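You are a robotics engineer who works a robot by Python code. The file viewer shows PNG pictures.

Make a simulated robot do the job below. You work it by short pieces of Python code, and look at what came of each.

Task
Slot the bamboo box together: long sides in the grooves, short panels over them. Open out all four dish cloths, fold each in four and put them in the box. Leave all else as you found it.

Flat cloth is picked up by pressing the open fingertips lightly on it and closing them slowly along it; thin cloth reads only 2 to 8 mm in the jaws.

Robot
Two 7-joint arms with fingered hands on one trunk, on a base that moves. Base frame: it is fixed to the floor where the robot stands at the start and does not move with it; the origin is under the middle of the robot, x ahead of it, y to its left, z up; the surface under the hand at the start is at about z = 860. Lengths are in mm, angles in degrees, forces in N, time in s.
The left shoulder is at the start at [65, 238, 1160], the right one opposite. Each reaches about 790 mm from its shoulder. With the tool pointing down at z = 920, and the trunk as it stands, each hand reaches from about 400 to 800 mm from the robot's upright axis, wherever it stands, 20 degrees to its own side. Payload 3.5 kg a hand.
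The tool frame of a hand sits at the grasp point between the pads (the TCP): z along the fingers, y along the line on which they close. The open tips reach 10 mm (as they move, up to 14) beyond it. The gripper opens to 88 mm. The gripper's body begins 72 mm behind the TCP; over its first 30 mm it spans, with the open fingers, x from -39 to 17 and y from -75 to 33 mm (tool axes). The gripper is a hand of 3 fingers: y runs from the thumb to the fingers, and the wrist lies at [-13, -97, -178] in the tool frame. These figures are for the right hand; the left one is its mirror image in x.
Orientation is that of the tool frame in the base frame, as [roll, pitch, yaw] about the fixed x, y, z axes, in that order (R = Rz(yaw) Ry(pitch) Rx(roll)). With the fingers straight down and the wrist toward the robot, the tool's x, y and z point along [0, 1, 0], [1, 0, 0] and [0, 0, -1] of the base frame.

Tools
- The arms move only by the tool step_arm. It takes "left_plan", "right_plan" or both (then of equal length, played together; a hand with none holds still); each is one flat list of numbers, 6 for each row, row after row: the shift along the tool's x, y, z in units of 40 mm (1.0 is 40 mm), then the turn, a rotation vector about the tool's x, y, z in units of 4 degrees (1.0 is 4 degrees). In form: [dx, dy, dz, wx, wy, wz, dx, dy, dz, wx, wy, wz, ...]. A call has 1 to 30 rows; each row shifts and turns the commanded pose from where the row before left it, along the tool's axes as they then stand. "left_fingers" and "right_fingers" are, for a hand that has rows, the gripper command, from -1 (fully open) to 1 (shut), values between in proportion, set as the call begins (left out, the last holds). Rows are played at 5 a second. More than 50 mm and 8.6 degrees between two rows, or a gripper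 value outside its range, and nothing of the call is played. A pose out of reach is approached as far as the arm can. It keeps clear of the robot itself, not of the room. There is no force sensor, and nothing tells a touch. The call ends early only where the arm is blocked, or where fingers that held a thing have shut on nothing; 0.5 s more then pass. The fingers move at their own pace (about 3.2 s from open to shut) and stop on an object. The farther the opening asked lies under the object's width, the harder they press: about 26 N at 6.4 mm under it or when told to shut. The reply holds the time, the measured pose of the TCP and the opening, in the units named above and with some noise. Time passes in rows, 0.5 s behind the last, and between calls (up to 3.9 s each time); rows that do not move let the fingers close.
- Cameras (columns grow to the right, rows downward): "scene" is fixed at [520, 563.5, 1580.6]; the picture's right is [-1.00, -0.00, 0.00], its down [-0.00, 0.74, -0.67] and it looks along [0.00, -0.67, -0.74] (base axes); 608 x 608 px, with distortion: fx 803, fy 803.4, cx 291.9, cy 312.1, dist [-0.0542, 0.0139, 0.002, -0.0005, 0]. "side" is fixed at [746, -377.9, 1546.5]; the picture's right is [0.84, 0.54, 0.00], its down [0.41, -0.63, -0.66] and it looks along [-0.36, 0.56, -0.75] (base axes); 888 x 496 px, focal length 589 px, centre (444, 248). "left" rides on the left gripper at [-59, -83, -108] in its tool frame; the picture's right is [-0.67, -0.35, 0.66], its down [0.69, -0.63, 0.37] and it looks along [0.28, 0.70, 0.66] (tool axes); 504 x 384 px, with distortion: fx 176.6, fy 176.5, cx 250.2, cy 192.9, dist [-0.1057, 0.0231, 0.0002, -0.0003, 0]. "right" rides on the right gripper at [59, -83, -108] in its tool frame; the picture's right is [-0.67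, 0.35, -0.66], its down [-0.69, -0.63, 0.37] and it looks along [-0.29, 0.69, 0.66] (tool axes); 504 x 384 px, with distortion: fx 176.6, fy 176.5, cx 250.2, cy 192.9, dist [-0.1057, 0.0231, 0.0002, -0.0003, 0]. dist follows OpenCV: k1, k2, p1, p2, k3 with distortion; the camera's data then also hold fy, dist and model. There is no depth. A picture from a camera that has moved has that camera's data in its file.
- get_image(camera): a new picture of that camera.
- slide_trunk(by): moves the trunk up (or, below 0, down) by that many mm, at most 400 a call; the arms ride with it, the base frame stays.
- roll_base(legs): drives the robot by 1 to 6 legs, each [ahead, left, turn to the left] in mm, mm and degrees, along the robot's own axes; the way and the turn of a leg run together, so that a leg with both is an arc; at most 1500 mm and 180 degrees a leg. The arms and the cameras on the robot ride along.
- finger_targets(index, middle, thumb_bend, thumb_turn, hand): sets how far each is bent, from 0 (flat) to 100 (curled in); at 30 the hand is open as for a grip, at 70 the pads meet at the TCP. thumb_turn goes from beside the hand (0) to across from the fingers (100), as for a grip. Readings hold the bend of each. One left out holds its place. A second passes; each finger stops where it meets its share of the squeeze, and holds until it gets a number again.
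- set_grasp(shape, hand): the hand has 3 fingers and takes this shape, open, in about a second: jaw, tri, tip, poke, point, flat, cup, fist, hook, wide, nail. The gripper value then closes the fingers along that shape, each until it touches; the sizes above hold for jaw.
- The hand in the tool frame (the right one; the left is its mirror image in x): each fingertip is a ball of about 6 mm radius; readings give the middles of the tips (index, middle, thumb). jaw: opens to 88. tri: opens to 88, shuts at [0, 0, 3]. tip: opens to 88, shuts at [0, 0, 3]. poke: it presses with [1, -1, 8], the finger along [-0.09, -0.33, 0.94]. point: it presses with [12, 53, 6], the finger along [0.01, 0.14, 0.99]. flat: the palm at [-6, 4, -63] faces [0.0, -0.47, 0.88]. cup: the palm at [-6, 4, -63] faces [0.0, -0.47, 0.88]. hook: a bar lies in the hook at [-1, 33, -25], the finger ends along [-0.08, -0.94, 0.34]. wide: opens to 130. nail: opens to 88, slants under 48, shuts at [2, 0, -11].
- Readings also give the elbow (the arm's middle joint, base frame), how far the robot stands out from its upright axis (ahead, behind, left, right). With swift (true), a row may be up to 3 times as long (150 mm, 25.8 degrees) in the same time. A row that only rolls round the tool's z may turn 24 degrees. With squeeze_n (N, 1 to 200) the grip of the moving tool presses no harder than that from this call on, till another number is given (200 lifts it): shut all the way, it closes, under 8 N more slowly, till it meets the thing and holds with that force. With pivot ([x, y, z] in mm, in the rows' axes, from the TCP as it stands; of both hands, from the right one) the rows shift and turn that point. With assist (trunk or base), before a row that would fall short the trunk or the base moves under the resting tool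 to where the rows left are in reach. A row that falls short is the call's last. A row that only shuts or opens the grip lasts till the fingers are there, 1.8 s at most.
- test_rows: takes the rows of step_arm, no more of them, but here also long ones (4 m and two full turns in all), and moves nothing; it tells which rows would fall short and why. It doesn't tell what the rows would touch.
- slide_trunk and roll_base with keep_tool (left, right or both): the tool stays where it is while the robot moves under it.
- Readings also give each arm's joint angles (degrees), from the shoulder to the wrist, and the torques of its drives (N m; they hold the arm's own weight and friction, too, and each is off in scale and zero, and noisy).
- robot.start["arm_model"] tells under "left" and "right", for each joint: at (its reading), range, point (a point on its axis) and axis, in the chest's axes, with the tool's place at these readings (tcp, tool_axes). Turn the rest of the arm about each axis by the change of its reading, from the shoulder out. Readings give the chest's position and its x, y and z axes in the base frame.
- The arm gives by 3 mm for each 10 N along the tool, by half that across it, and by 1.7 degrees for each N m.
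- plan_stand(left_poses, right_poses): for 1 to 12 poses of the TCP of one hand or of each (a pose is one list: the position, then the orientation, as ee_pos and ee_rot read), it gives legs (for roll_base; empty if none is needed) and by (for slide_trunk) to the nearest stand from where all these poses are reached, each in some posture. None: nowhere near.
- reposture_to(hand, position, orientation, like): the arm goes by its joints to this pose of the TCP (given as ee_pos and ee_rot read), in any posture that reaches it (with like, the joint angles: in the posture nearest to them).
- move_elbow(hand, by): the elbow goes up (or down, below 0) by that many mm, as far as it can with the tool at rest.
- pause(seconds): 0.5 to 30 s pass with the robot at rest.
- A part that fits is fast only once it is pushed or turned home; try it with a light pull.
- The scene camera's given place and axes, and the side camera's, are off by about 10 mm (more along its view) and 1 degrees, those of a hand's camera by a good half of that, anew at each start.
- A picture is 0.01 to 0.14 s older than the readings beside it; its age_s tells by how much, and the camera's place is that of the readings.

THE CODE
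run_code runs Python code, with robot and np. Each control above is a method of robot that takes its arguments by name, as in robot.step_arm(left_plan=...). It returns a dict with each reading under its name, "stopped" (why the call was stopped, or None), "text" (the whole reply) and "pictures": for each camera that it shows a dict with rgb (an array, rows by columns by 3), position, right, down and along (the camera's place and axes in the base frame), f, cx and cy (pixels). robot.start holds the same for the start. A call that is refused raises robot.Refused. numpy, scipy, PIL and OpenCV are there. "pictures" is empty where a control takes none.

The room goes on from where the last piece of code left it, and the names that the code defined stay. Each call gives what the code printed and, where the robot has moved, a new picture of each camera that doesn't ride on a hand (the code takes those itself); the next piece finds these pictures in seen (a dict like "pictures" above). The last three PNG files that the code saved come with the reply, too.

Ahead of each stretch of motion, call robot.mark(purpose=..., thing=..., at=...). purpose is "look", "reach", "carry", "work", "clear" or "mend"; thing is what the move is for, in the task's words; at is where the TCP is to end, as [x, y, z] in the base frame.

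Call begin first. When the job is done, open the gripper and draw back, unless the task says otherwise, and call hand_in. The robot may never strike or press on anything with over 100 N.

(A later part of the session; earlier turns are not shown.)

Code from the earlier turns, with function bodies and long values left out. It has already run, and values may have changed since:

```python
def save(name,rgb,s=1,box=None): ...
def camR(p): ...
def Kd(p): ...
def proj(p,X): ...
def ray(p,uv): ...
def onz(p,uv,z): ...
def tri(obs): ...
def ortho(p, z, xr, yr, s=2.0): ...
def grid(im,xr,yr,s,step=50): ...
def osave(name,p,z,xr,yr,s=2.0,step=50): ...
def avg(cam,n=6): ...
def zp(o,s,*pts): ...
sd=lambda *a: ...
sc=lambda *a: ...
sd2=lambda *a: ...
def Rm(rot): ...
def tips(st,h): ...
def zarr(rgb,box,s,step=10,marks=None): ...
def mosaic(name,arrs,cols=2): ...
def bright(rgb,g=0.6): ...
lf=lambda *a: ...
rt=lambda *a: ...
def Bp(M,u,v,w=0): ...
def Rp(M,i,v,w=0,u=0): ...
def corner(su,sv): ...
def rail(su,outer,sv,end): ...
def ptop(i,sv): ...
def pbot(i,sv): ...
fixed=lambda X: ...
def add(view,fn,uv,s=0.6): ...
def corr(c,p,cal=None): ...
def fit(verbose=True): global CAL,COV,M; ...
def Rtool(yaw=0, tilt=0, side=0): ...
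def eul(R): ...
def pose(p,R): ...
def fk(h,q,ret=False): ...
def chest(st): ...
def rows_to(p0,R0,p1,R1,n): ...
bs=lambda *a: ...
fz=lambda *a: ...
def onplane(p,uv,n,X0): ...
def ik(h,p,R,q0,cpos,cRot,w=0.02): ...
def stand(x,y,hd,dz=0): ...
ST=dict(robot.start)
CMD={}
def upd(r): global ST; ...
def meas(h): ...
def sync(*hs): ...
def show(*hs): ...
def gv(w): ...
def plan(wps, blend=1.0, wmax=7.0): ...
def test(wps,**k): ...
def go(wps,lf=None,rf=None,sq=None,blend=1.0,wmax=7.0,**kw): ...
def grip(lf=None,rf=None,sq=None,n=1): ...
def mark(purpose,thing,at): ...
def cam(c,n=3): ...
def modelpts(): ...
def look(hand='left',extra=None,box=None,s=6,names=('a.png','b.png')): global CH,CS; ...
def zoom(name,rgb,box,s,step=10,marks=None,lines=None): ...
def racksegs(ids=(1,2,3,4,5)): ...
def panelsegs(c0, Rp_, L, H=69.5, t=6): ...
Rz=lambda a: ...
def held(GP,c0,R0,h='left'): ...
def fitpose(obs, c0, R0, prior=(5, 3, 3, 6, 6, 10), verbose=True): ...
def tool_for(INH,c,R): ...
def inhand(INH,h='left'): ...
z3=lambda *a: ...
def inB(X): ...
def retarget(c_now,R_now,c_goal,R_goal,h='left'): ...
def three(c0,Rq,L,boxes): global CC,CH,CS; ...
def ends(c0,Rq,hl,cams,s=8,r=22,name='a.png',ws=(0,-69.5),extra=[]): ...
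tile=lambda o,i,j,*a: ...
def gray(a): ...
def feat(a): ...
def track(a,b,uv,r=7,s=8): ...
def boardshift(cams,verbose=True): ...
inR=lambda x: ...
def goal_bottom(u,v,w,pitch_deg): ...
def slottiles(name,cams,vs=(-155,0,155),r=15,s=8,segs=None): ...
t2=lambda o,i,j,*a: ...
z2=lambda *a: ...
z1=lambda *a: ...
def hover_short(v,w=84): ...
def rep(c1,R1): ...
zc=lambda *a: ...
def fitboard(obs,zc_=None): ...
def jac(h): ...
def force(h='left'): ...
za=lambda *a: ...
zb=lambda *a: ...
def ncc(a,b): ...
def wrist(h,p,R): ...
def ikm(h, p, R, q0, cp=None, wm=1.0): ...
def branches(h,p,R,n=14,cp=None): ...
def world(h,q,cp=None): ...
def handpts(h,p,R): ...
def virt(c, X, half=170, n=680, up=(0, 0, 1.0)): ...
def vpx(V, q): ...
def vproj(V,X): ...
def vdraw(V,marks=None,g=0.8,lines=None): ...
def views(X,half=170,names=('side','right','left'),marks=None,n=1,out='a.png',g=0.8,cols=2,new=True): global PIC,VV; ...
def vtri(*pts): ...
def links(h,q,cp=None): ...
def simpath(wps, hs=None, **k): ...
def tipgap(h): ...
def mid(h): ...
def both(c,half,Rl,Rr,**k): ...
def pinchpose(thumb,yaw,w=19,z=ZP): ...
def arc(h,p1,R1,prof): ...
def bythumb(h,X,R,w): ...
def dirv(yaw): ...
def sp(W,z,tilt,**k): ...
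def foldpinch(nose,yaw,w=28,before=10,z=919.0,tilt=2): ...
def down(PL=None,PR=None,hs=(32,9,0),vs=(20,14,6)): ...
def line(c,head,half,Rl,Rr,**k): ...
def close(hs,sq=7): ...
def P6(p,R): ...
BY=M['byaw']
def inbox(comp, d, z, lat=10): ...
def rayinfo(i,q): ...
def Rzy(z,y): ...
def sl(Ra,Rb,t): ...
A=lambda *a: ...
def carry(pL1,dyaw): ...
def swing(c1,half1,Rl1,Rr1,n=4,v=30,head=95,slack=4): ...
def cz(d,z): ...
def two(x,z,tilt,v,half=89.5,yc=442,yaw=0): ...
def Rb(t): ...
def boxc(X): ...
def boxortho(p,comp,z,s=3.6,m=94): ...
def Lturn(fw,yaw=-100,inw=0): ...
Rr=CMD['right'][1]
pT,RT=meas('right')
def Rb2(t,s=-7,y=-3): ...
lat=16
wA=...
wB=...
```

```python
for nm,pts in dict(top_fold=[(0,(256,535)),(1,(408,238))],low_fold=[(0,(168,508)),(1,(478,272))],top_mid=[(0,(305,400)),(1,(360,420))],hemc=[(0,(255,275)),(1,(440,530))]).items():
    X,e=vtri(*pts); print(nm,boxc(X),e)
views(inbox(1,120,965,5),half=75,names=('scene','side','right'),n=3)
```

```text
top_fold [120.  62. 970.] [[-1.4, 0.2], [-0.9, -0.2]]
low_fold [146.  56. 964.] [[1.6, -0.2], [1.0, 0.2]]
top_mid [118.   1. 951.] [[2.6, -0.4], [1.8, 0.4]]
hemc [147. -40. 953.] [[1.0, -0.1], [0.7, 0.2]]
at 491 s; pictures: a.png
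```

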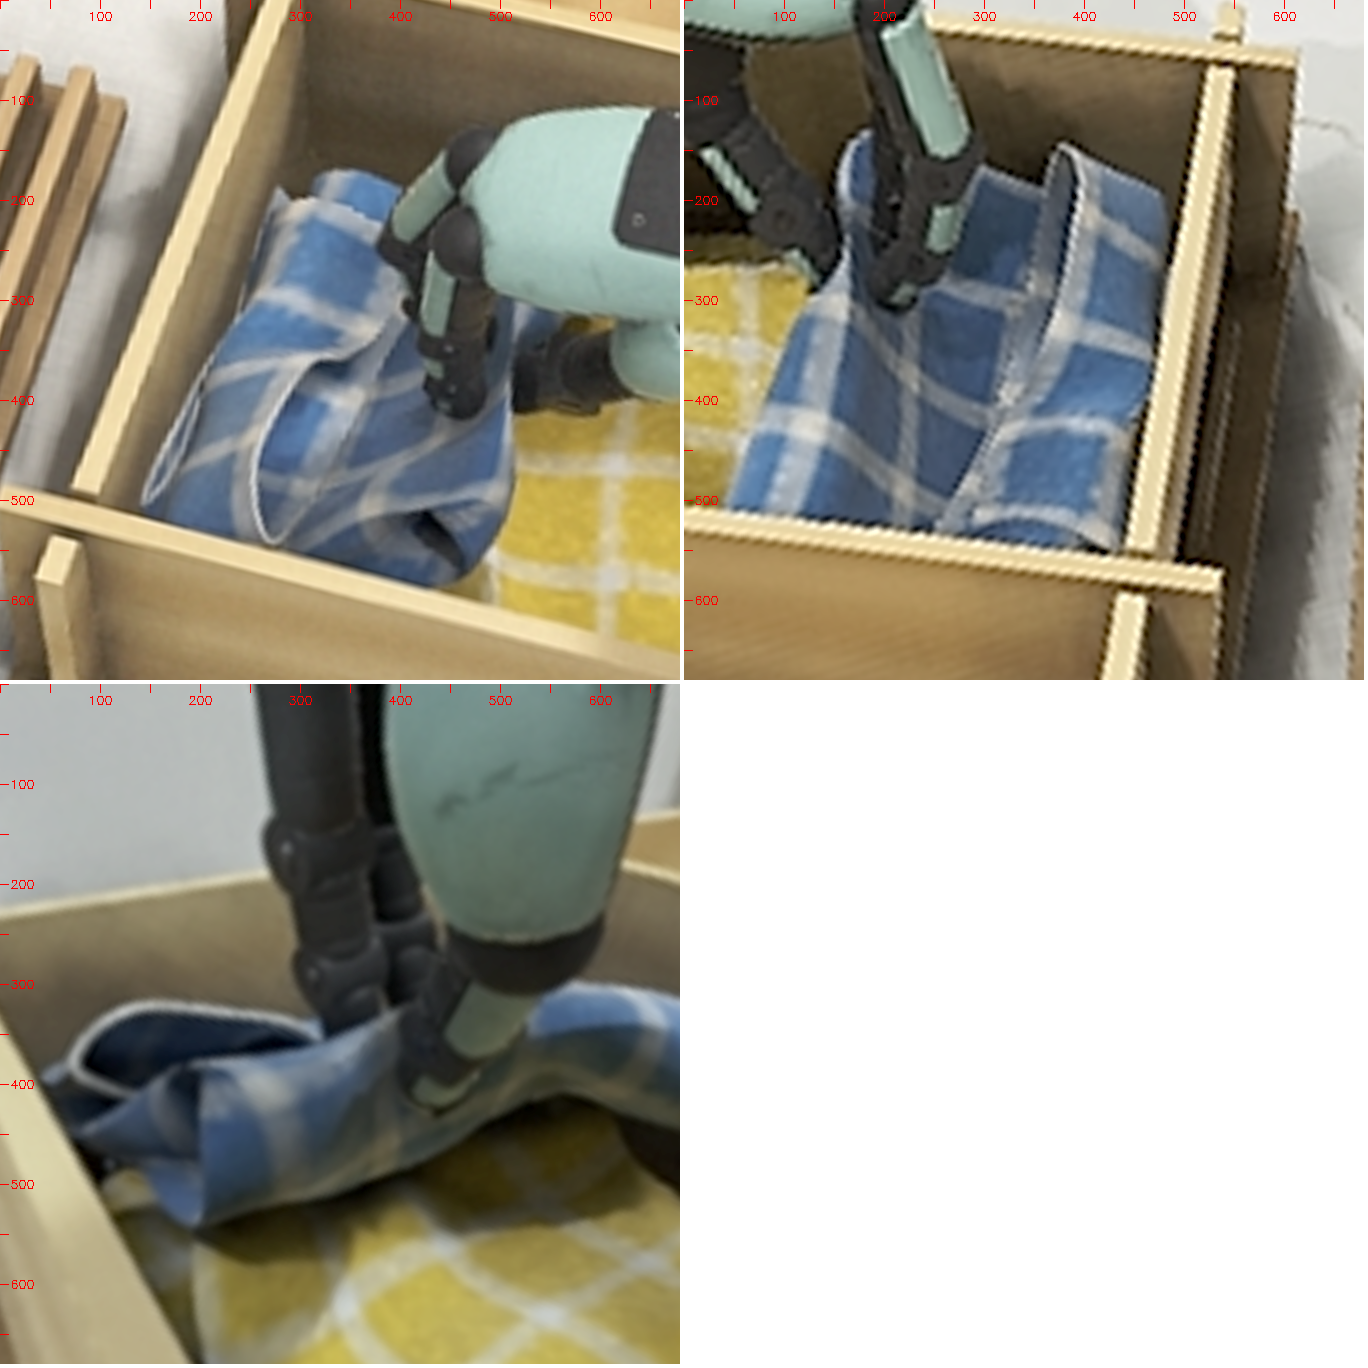

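```python
mark('mend','blue dish cloth (lay again)',inbox(1,208,1072,lat))
wp=[dict(right=(inbox(1,85,1010,lat),Rb2(20)),v=12),dict(right=(inbox(1,105,1090,lat),Rb2(20)),v=18),dict(right=(inbox(1,150,1125,lat),Rb2(24)),v=20),dict(right=(inbox(1,208,1112,lat),Rb2(27)),v=18),dict(right=(inbox(1,208,1070,lat),Rb2(27)),v=12)]
if test(wp):
    go(wp); print(tipgap('right'),ST['right_fingertips'])
    views(inbox(1,190,1015,0),half=110,names=('scene','side','right'))
```

```text
18 rows: every row is in reach
14.4 [[5.2, 0.8, 3.1], [-9.9, 3.9, 4.4], [-2.9, -12.1, 3.0]]
at 495 s; pictures: scene, side, a.png
```

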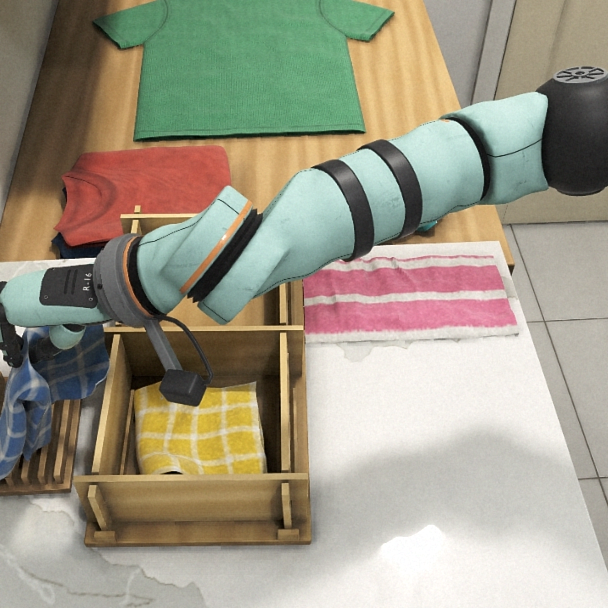

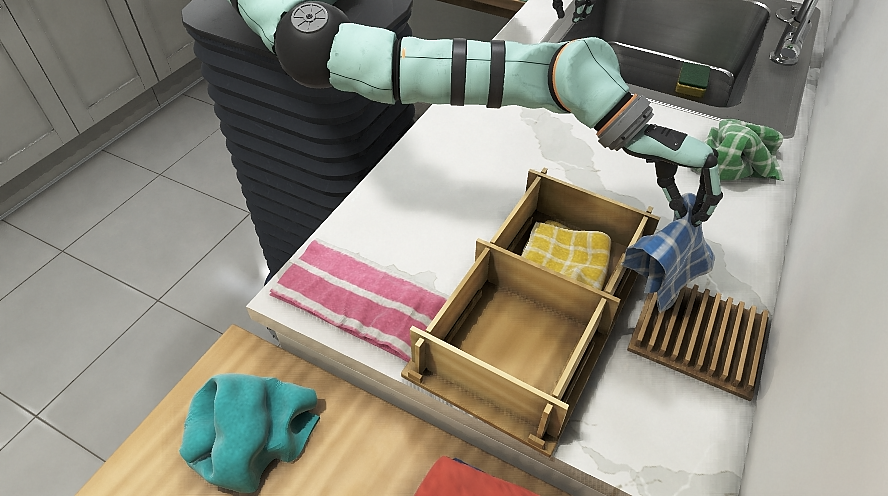

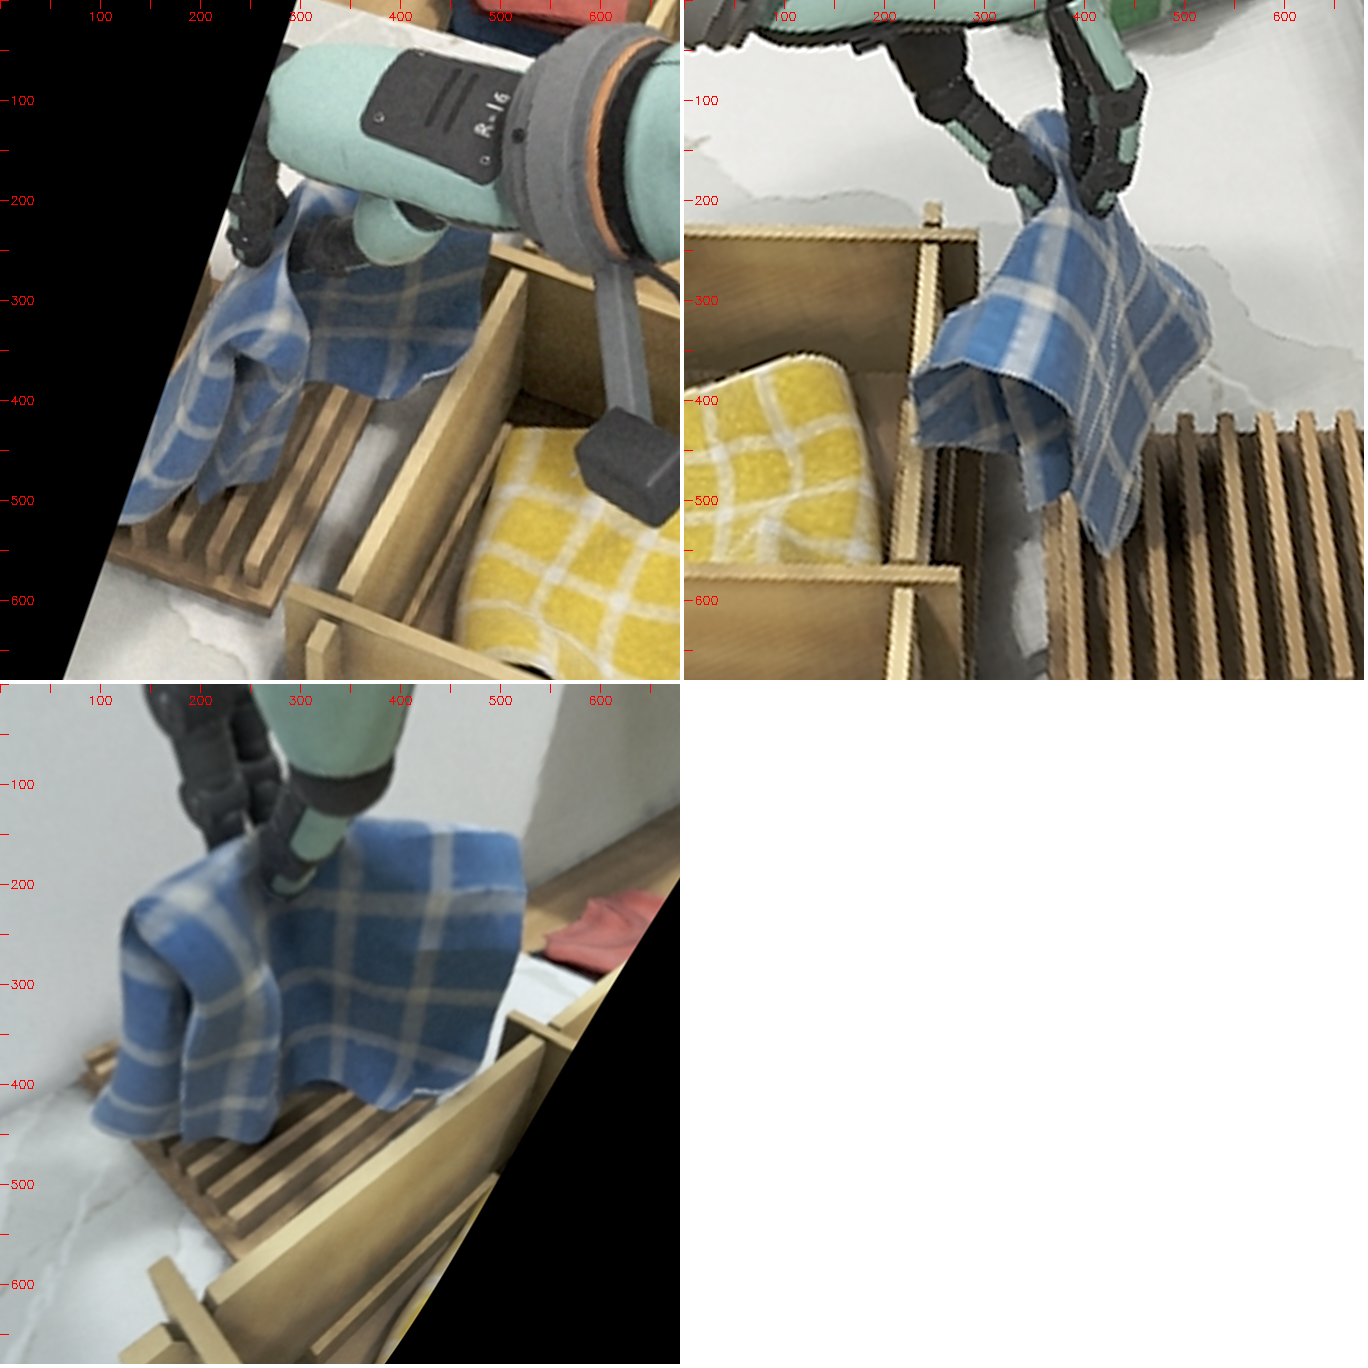

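```python
views(inbox(1,165,1000,-40),half=50,names=('scene','side','right'),n=3)
```

```text
at 495 s; pictures: a.png
```

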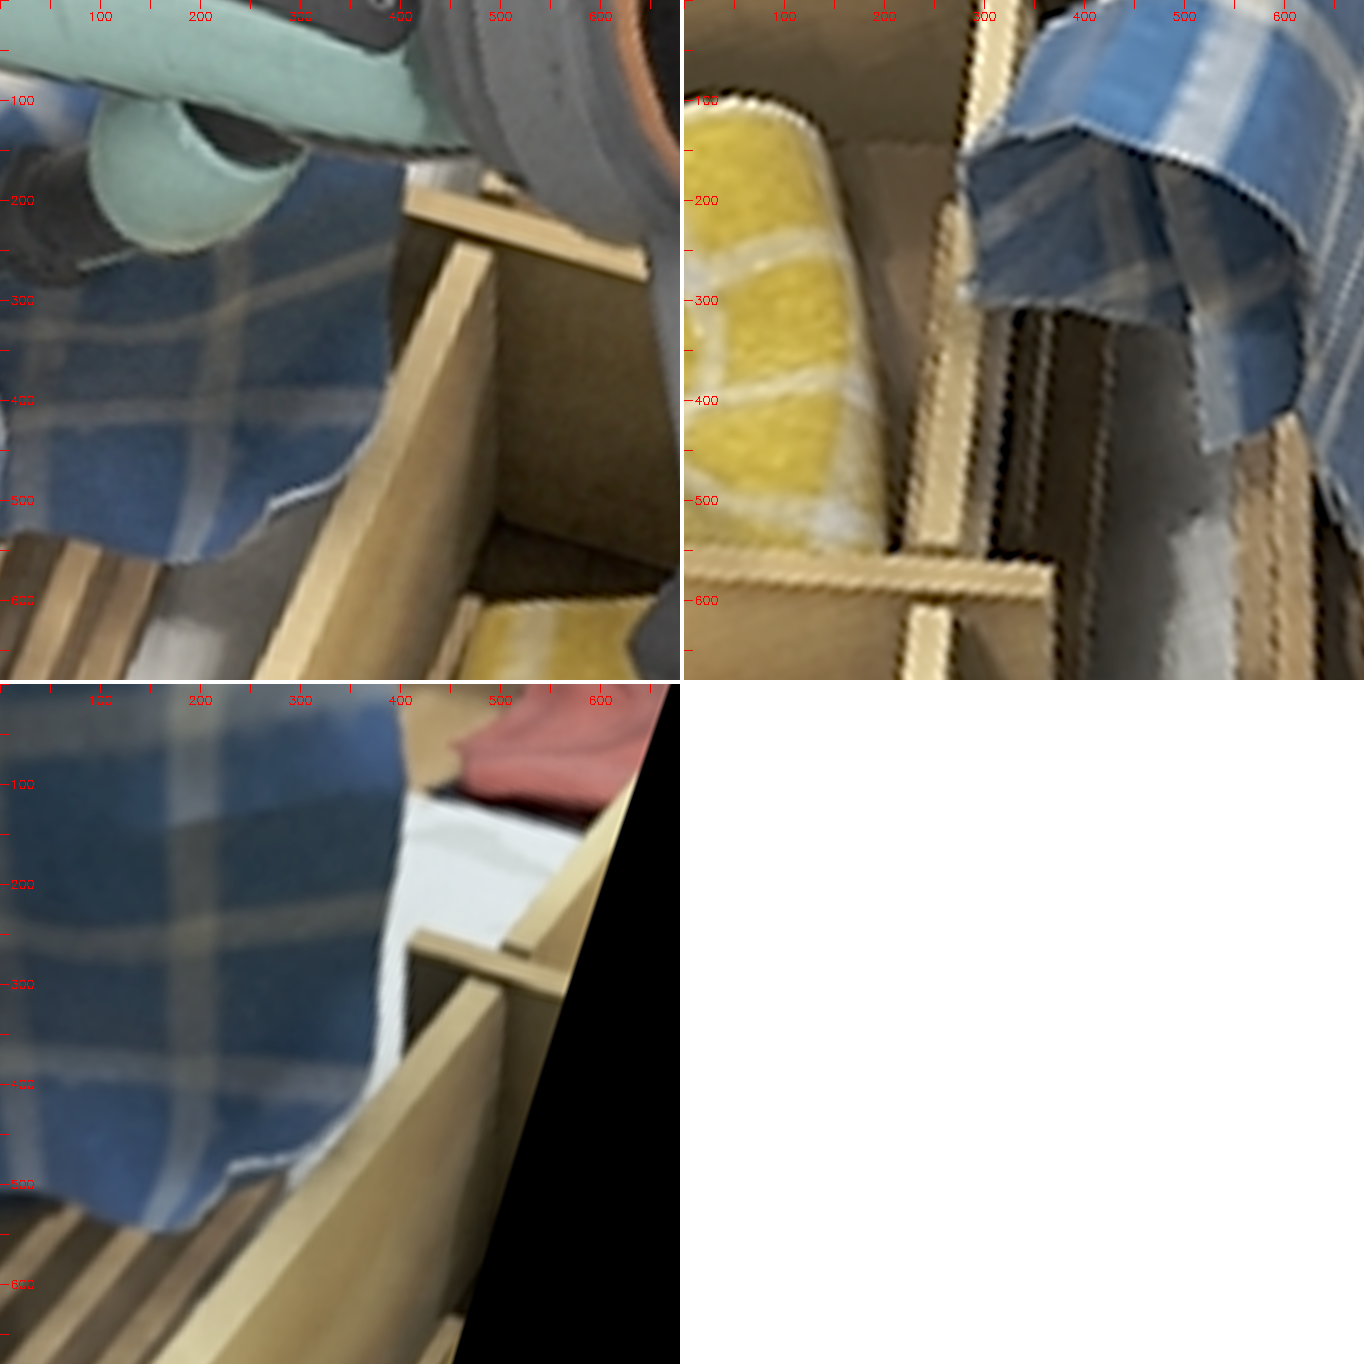

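```python
wp=[dict(right=(inbox(1,214,1084,lat),Rb2(30,y=12)),v=8),dict(right=(inbox(1,214,1058,lat),Rb2(30,y=12)),v=9)]
if test(wp):
    go(wp); show('right')
    views(inbox(1,185,1005,-10),half=90,names=('scene','side','right'),n=1)
```

```text
7 rows: every row is in reach
right pos [735.8, 174.2, 1061.4] rot [150.2, 7.0, 103.9] w 0.0 err [-0.1 -1.2  3.4] q [65.0, 42.0, -59.0, 51.0, 43.0, -24.0, 40.0] tips [[5.2, 0.8, 3.1], [-10.1, 4.2, 5.1], [-2.9, -12.1, 3.0]]
t 497.2 base [-34.1, 381.1, 5.0] chest [-51.3, 379.3, 1280.7]
at 498 s; pictures: scene, side, a.png
```

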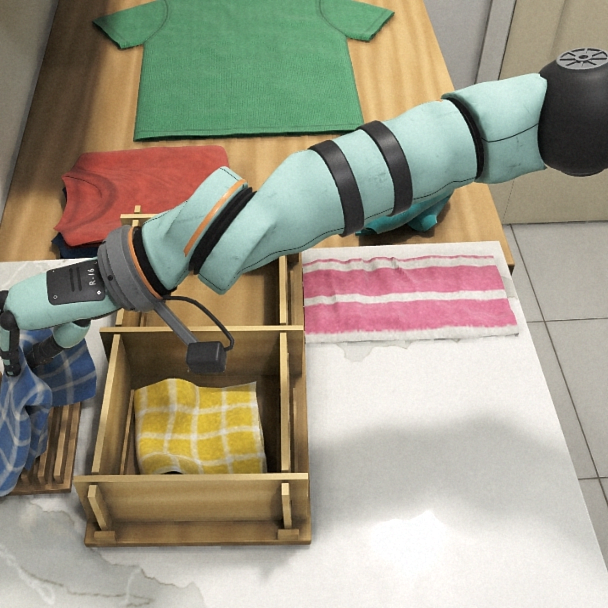

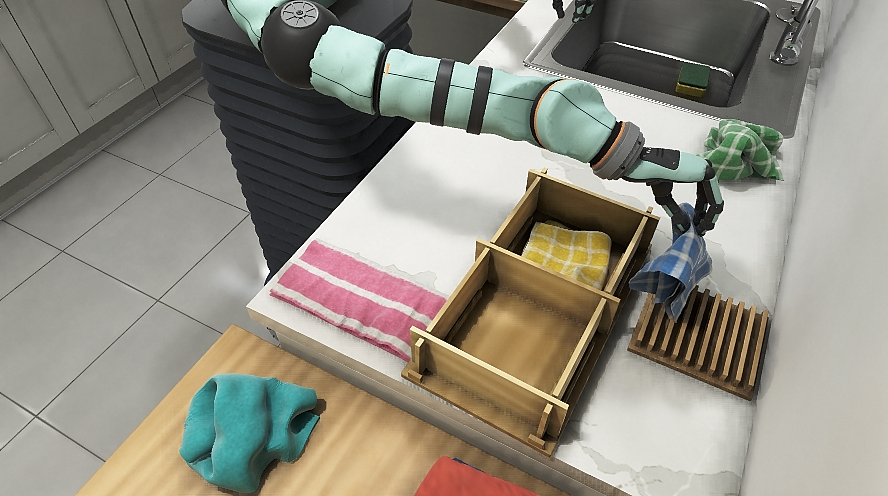

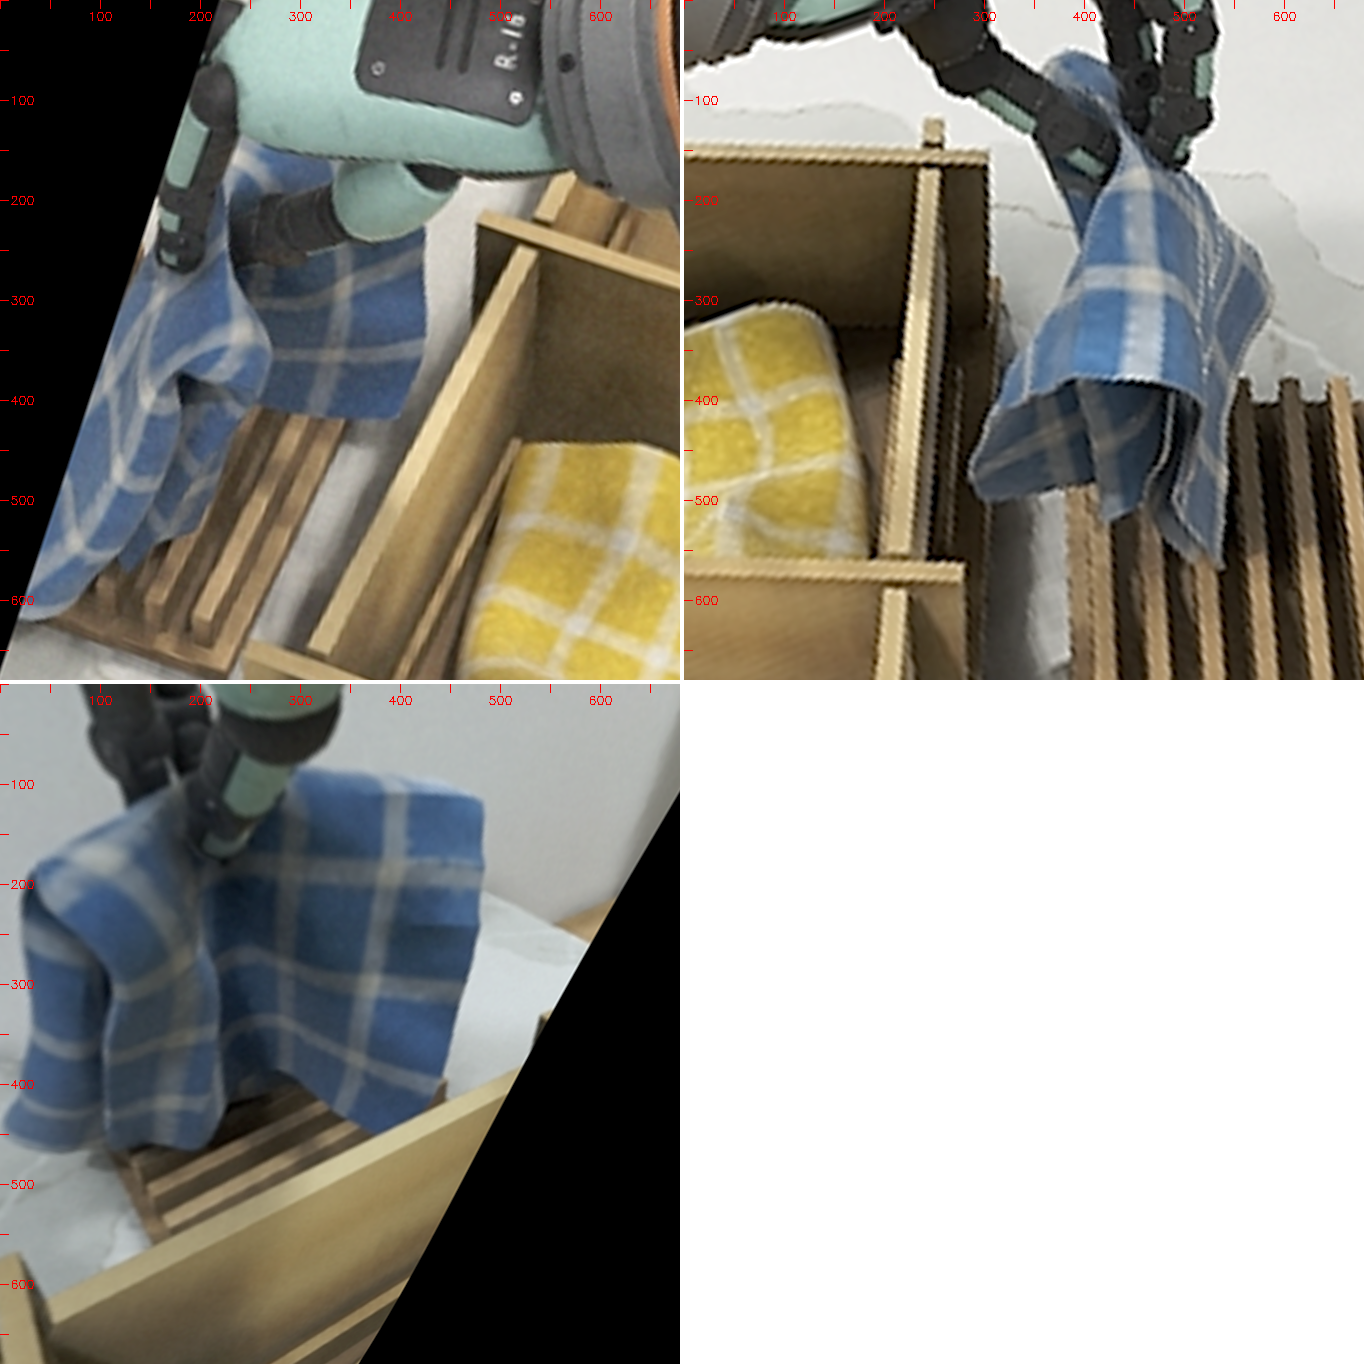

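```python
mark('carry','blue dish cloth',inbox(1,39,965,lat))
wB=[dict(right=(inbox(1,188,1046,lat),Rb2(28,y=6)),v=12),dict(right=(inbox(1,150,1033,lat),Rb2(26,y=0)),v=14),dict(right=(inbox(1,78,1010,lat),Rb2(25)),v=14)]
go(wB); show('right')
views(inbox(1,110,985,0),half=100,names=('scene','side','right'))
```

```text
right pos [599.4, 169.6, 1012.9] rot [155.0, 6.8, 89.1] w 0.0 err [-0.6 -0.7  2.9] q [41.0, 48.0, -44.0, 94.0, 24.0, -69.0, 80.0] tips [[5.2, 0.8, 3.1], [-9.7, 4.3, 3.5], [-2.9, -12.1, 3.0]]
t 500.6 base [-34.1, 381.1, 5.0] chest [-52.1, 379.1, 1281.4]
at 501 s; pictures: scene, side, a.png
```

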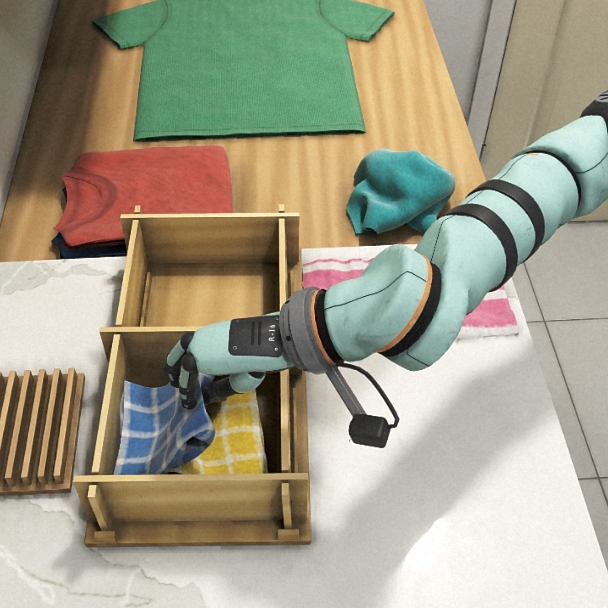

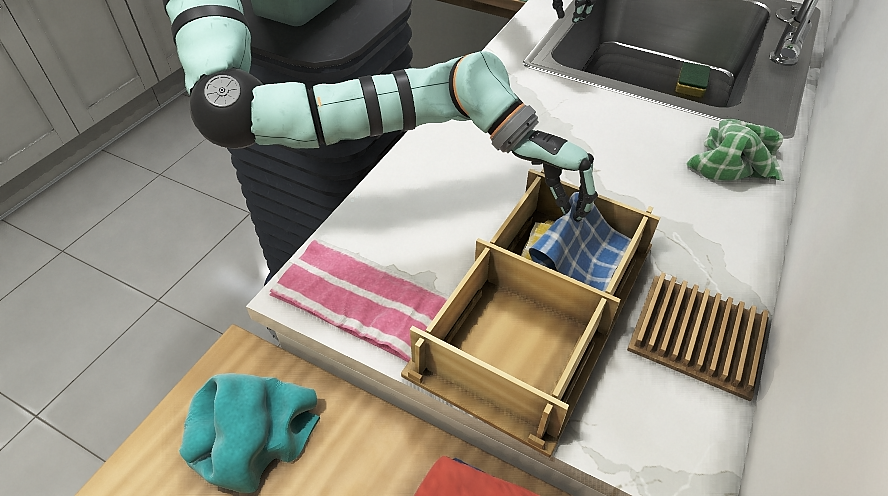

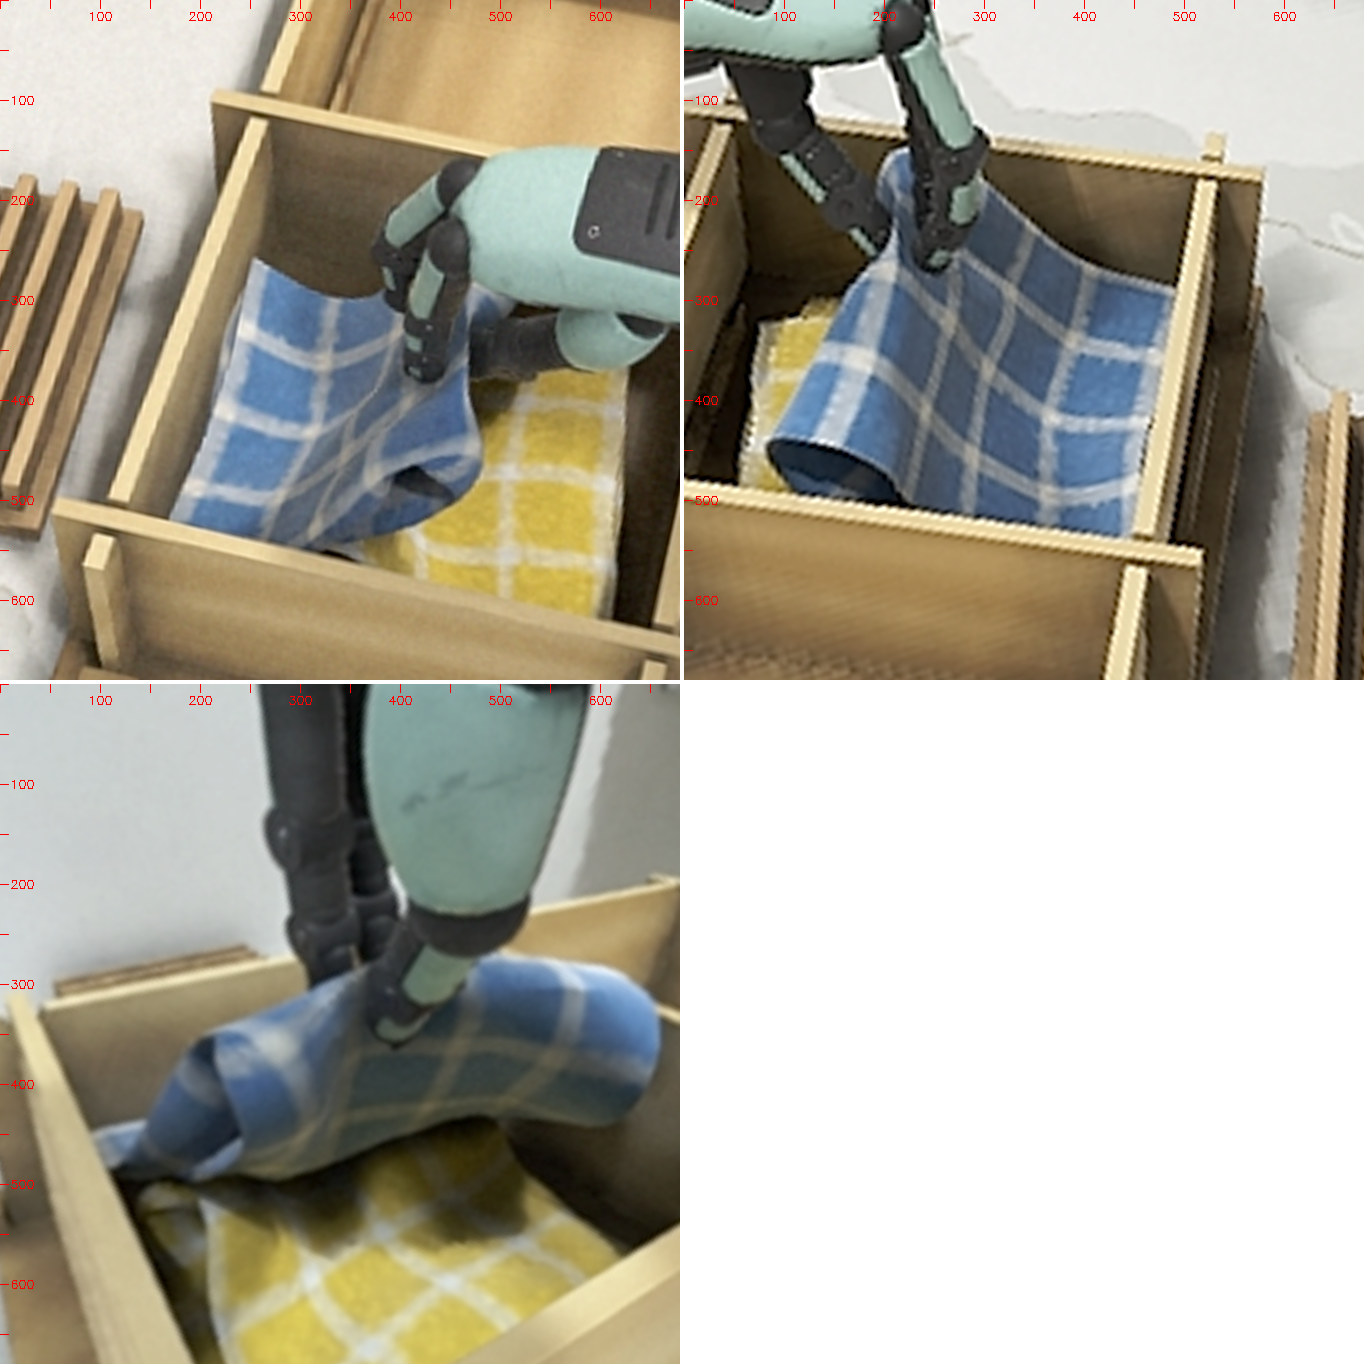

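```python
wC=[dict(right=(inbox(1,54,993,lat),Rb2(23)),v=10),dict(right=(inbox(1,43,976,lat-1),Rb2(9,-5)),v=8,w=5),dict(right=(inbox(1,41,961,lat-2),Rb2(-4,-4)),v=6,w=5)]
go(wC); show('right')
views(inbox(1,70,960,0),half=100,names=('scene','side','right'),out='b.png')
mark('clear','blue dish cloth',inbox(1,55,1030,lat))
go([dict(right=(inbox(1,43,961,lat-2),Rb2(-5,-4)),v=0.6)],rf=gv(16)); print(ST['right_fingertips'])
go([dict(right=(inbox(1,43,985,lat-2),Rb2(-5,-3)),v=9),dict(right=(inbox(1,50,1030,lat),Rb2(0,0)),v=14)])
PIC={k:cam(k,3) for k in ('scene','side','right')}
views(inbox(1,80,955,0),half=100,names=('scene','side','right'),new=False)
```

```text
right pos [562.5, 166.8, 963.3] rot [-176.3, 4.0, 89.2] w 0.0 err [-0.6 -0.2  2.3] q [47.0, 46.0, -44.0, 84.0, 61.0, -84.0, 70.0] tips [[5.2, 0.8, 3.1], [-9.6, 2.4, 4.2], [-2.9, -12.1, 3.0]]
t 504.1 base [-34.1, 381.1, 5.0] chest [-51.7, 379.2, 1280.4]
[[5.1, 14.0, 4.2], [-9.8, 14.0, 2.6], [0.6, -14.5, 2.8]]
at 507 s; pictures: scene, side, b.png, a.png
```

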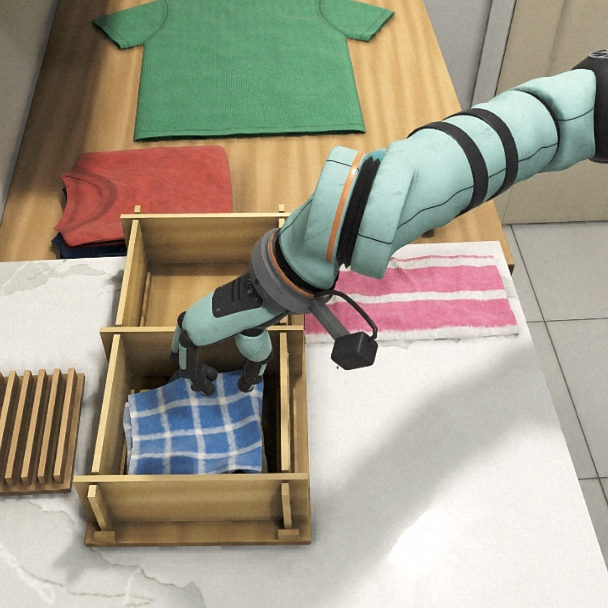

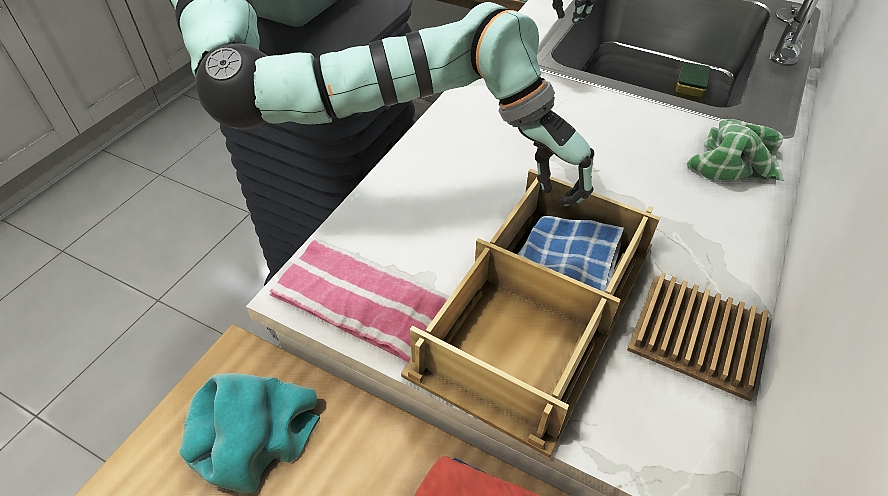

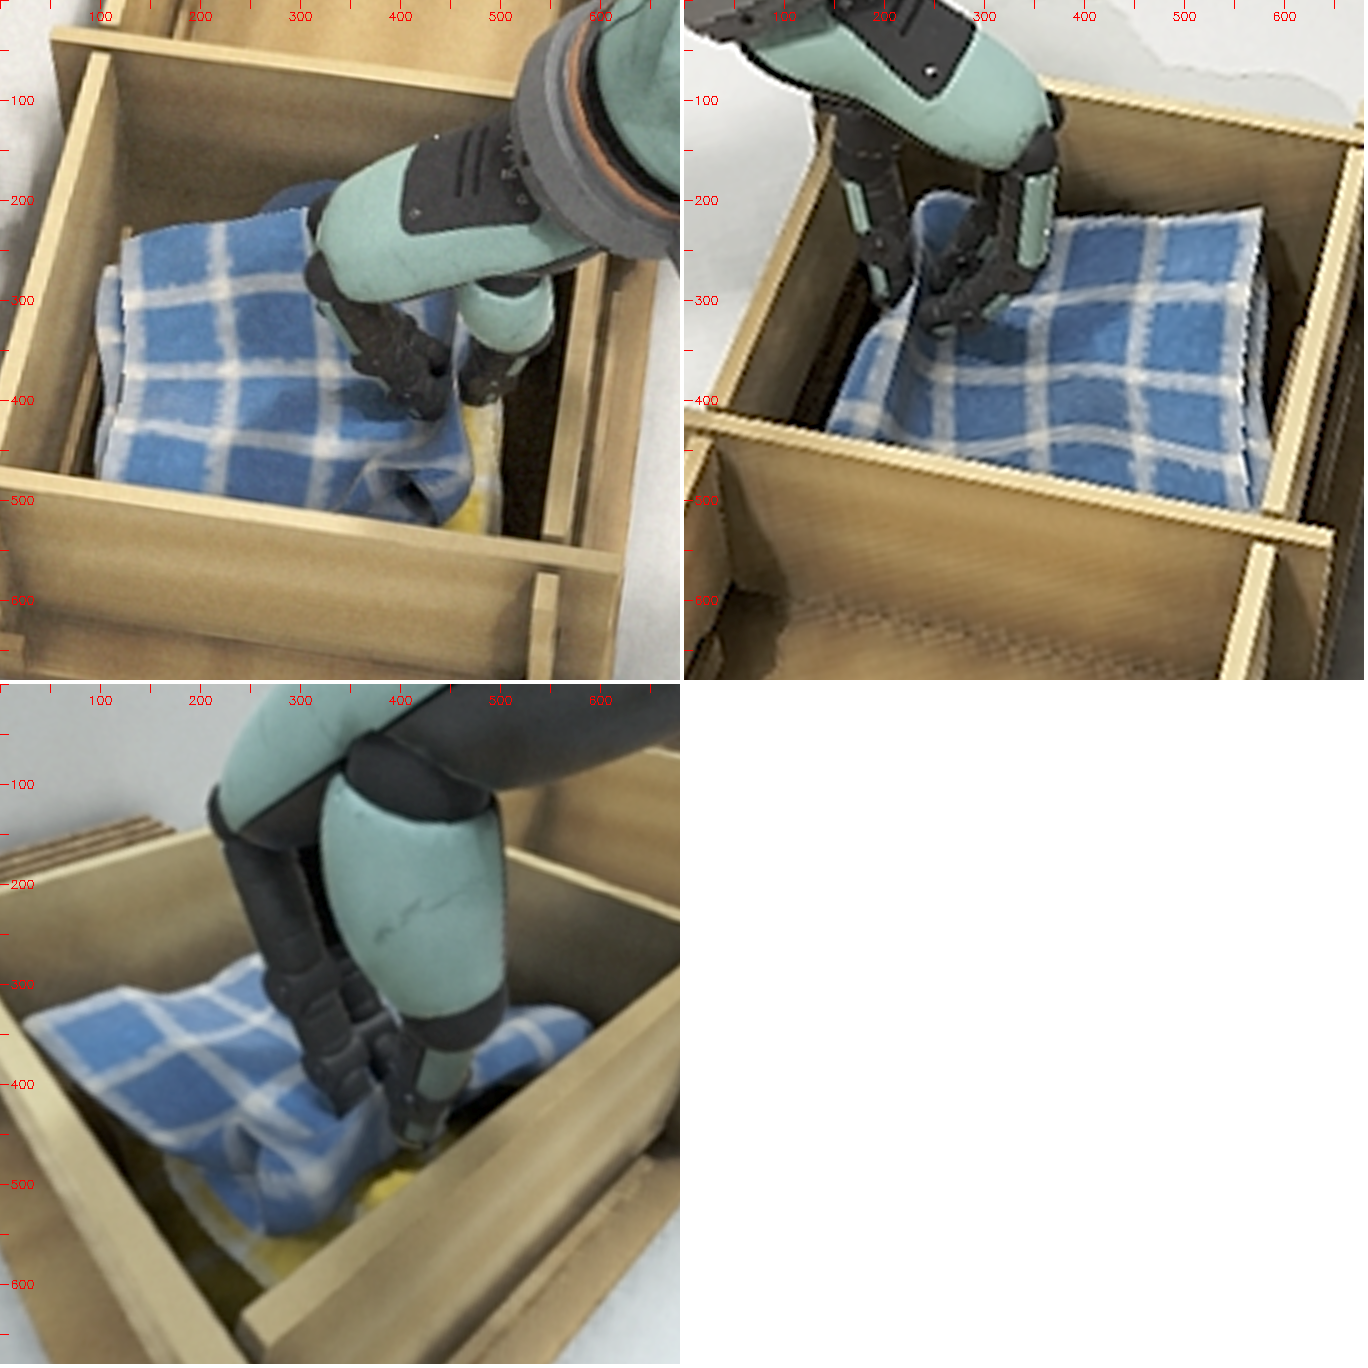

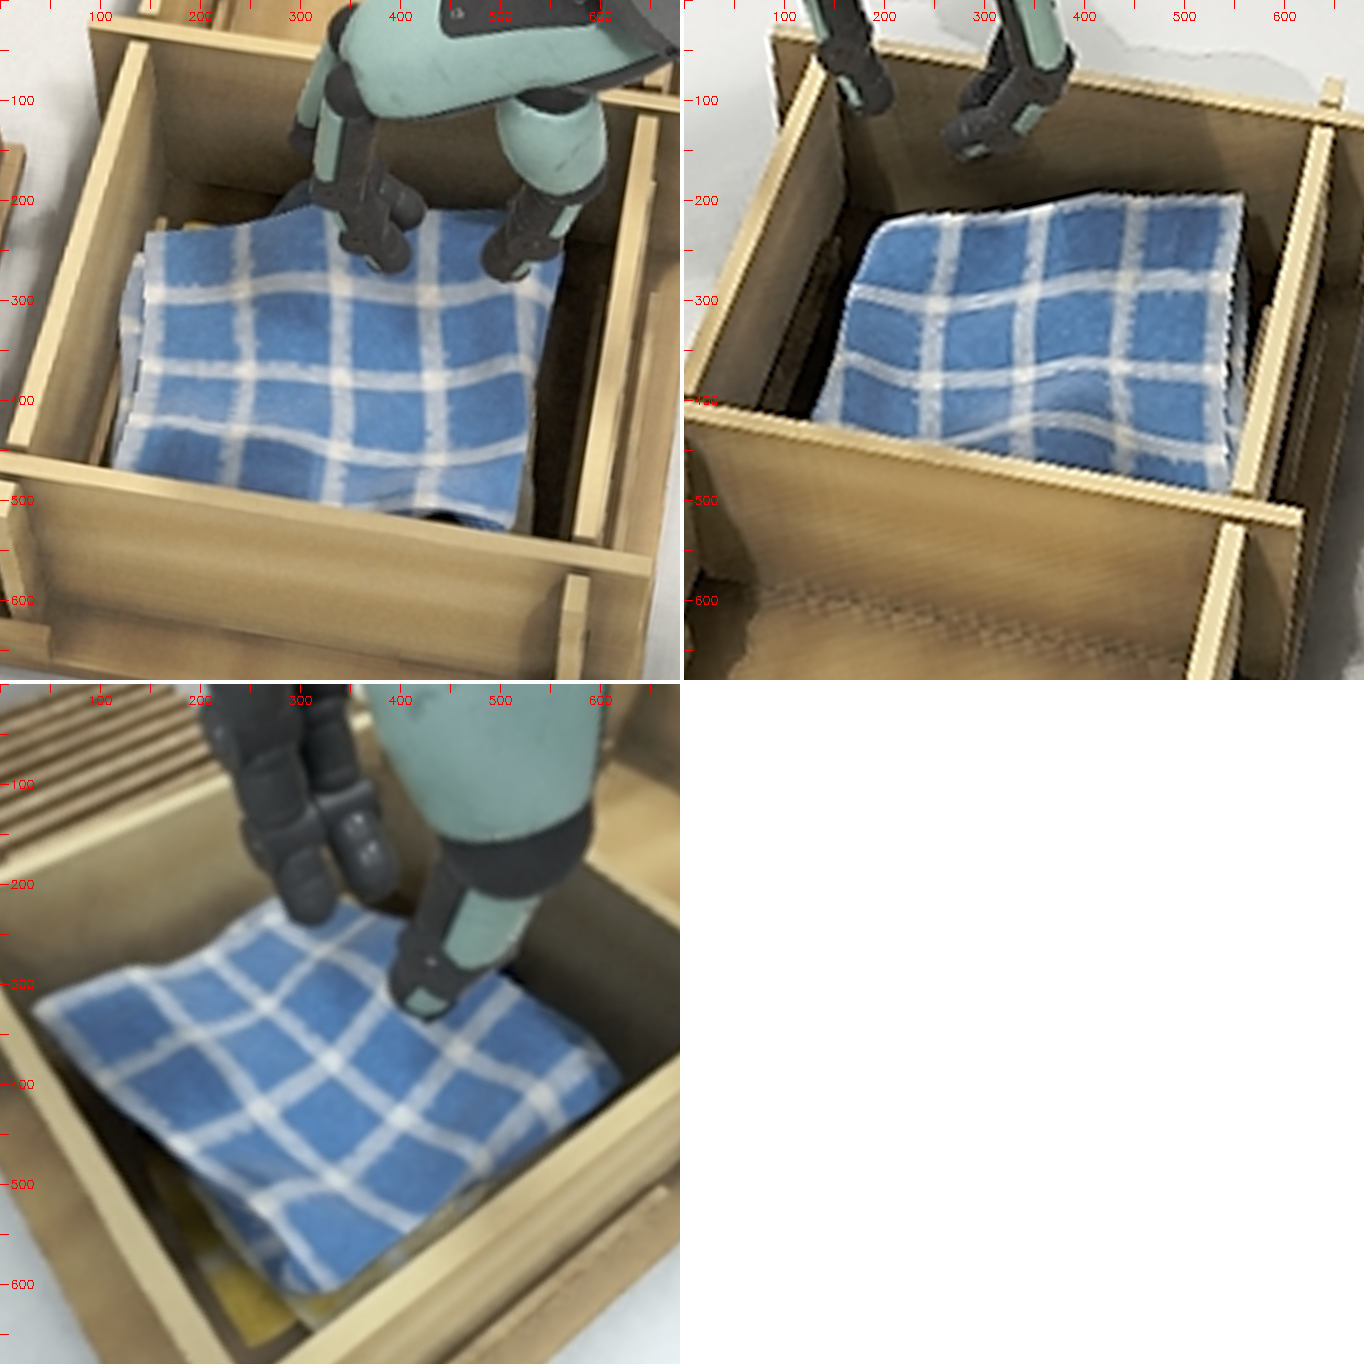

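```python
views(A(750,525,935),half=100,names=('side','left','right'),n=5)
```

```text
at 507 s; pictures: a.png
```

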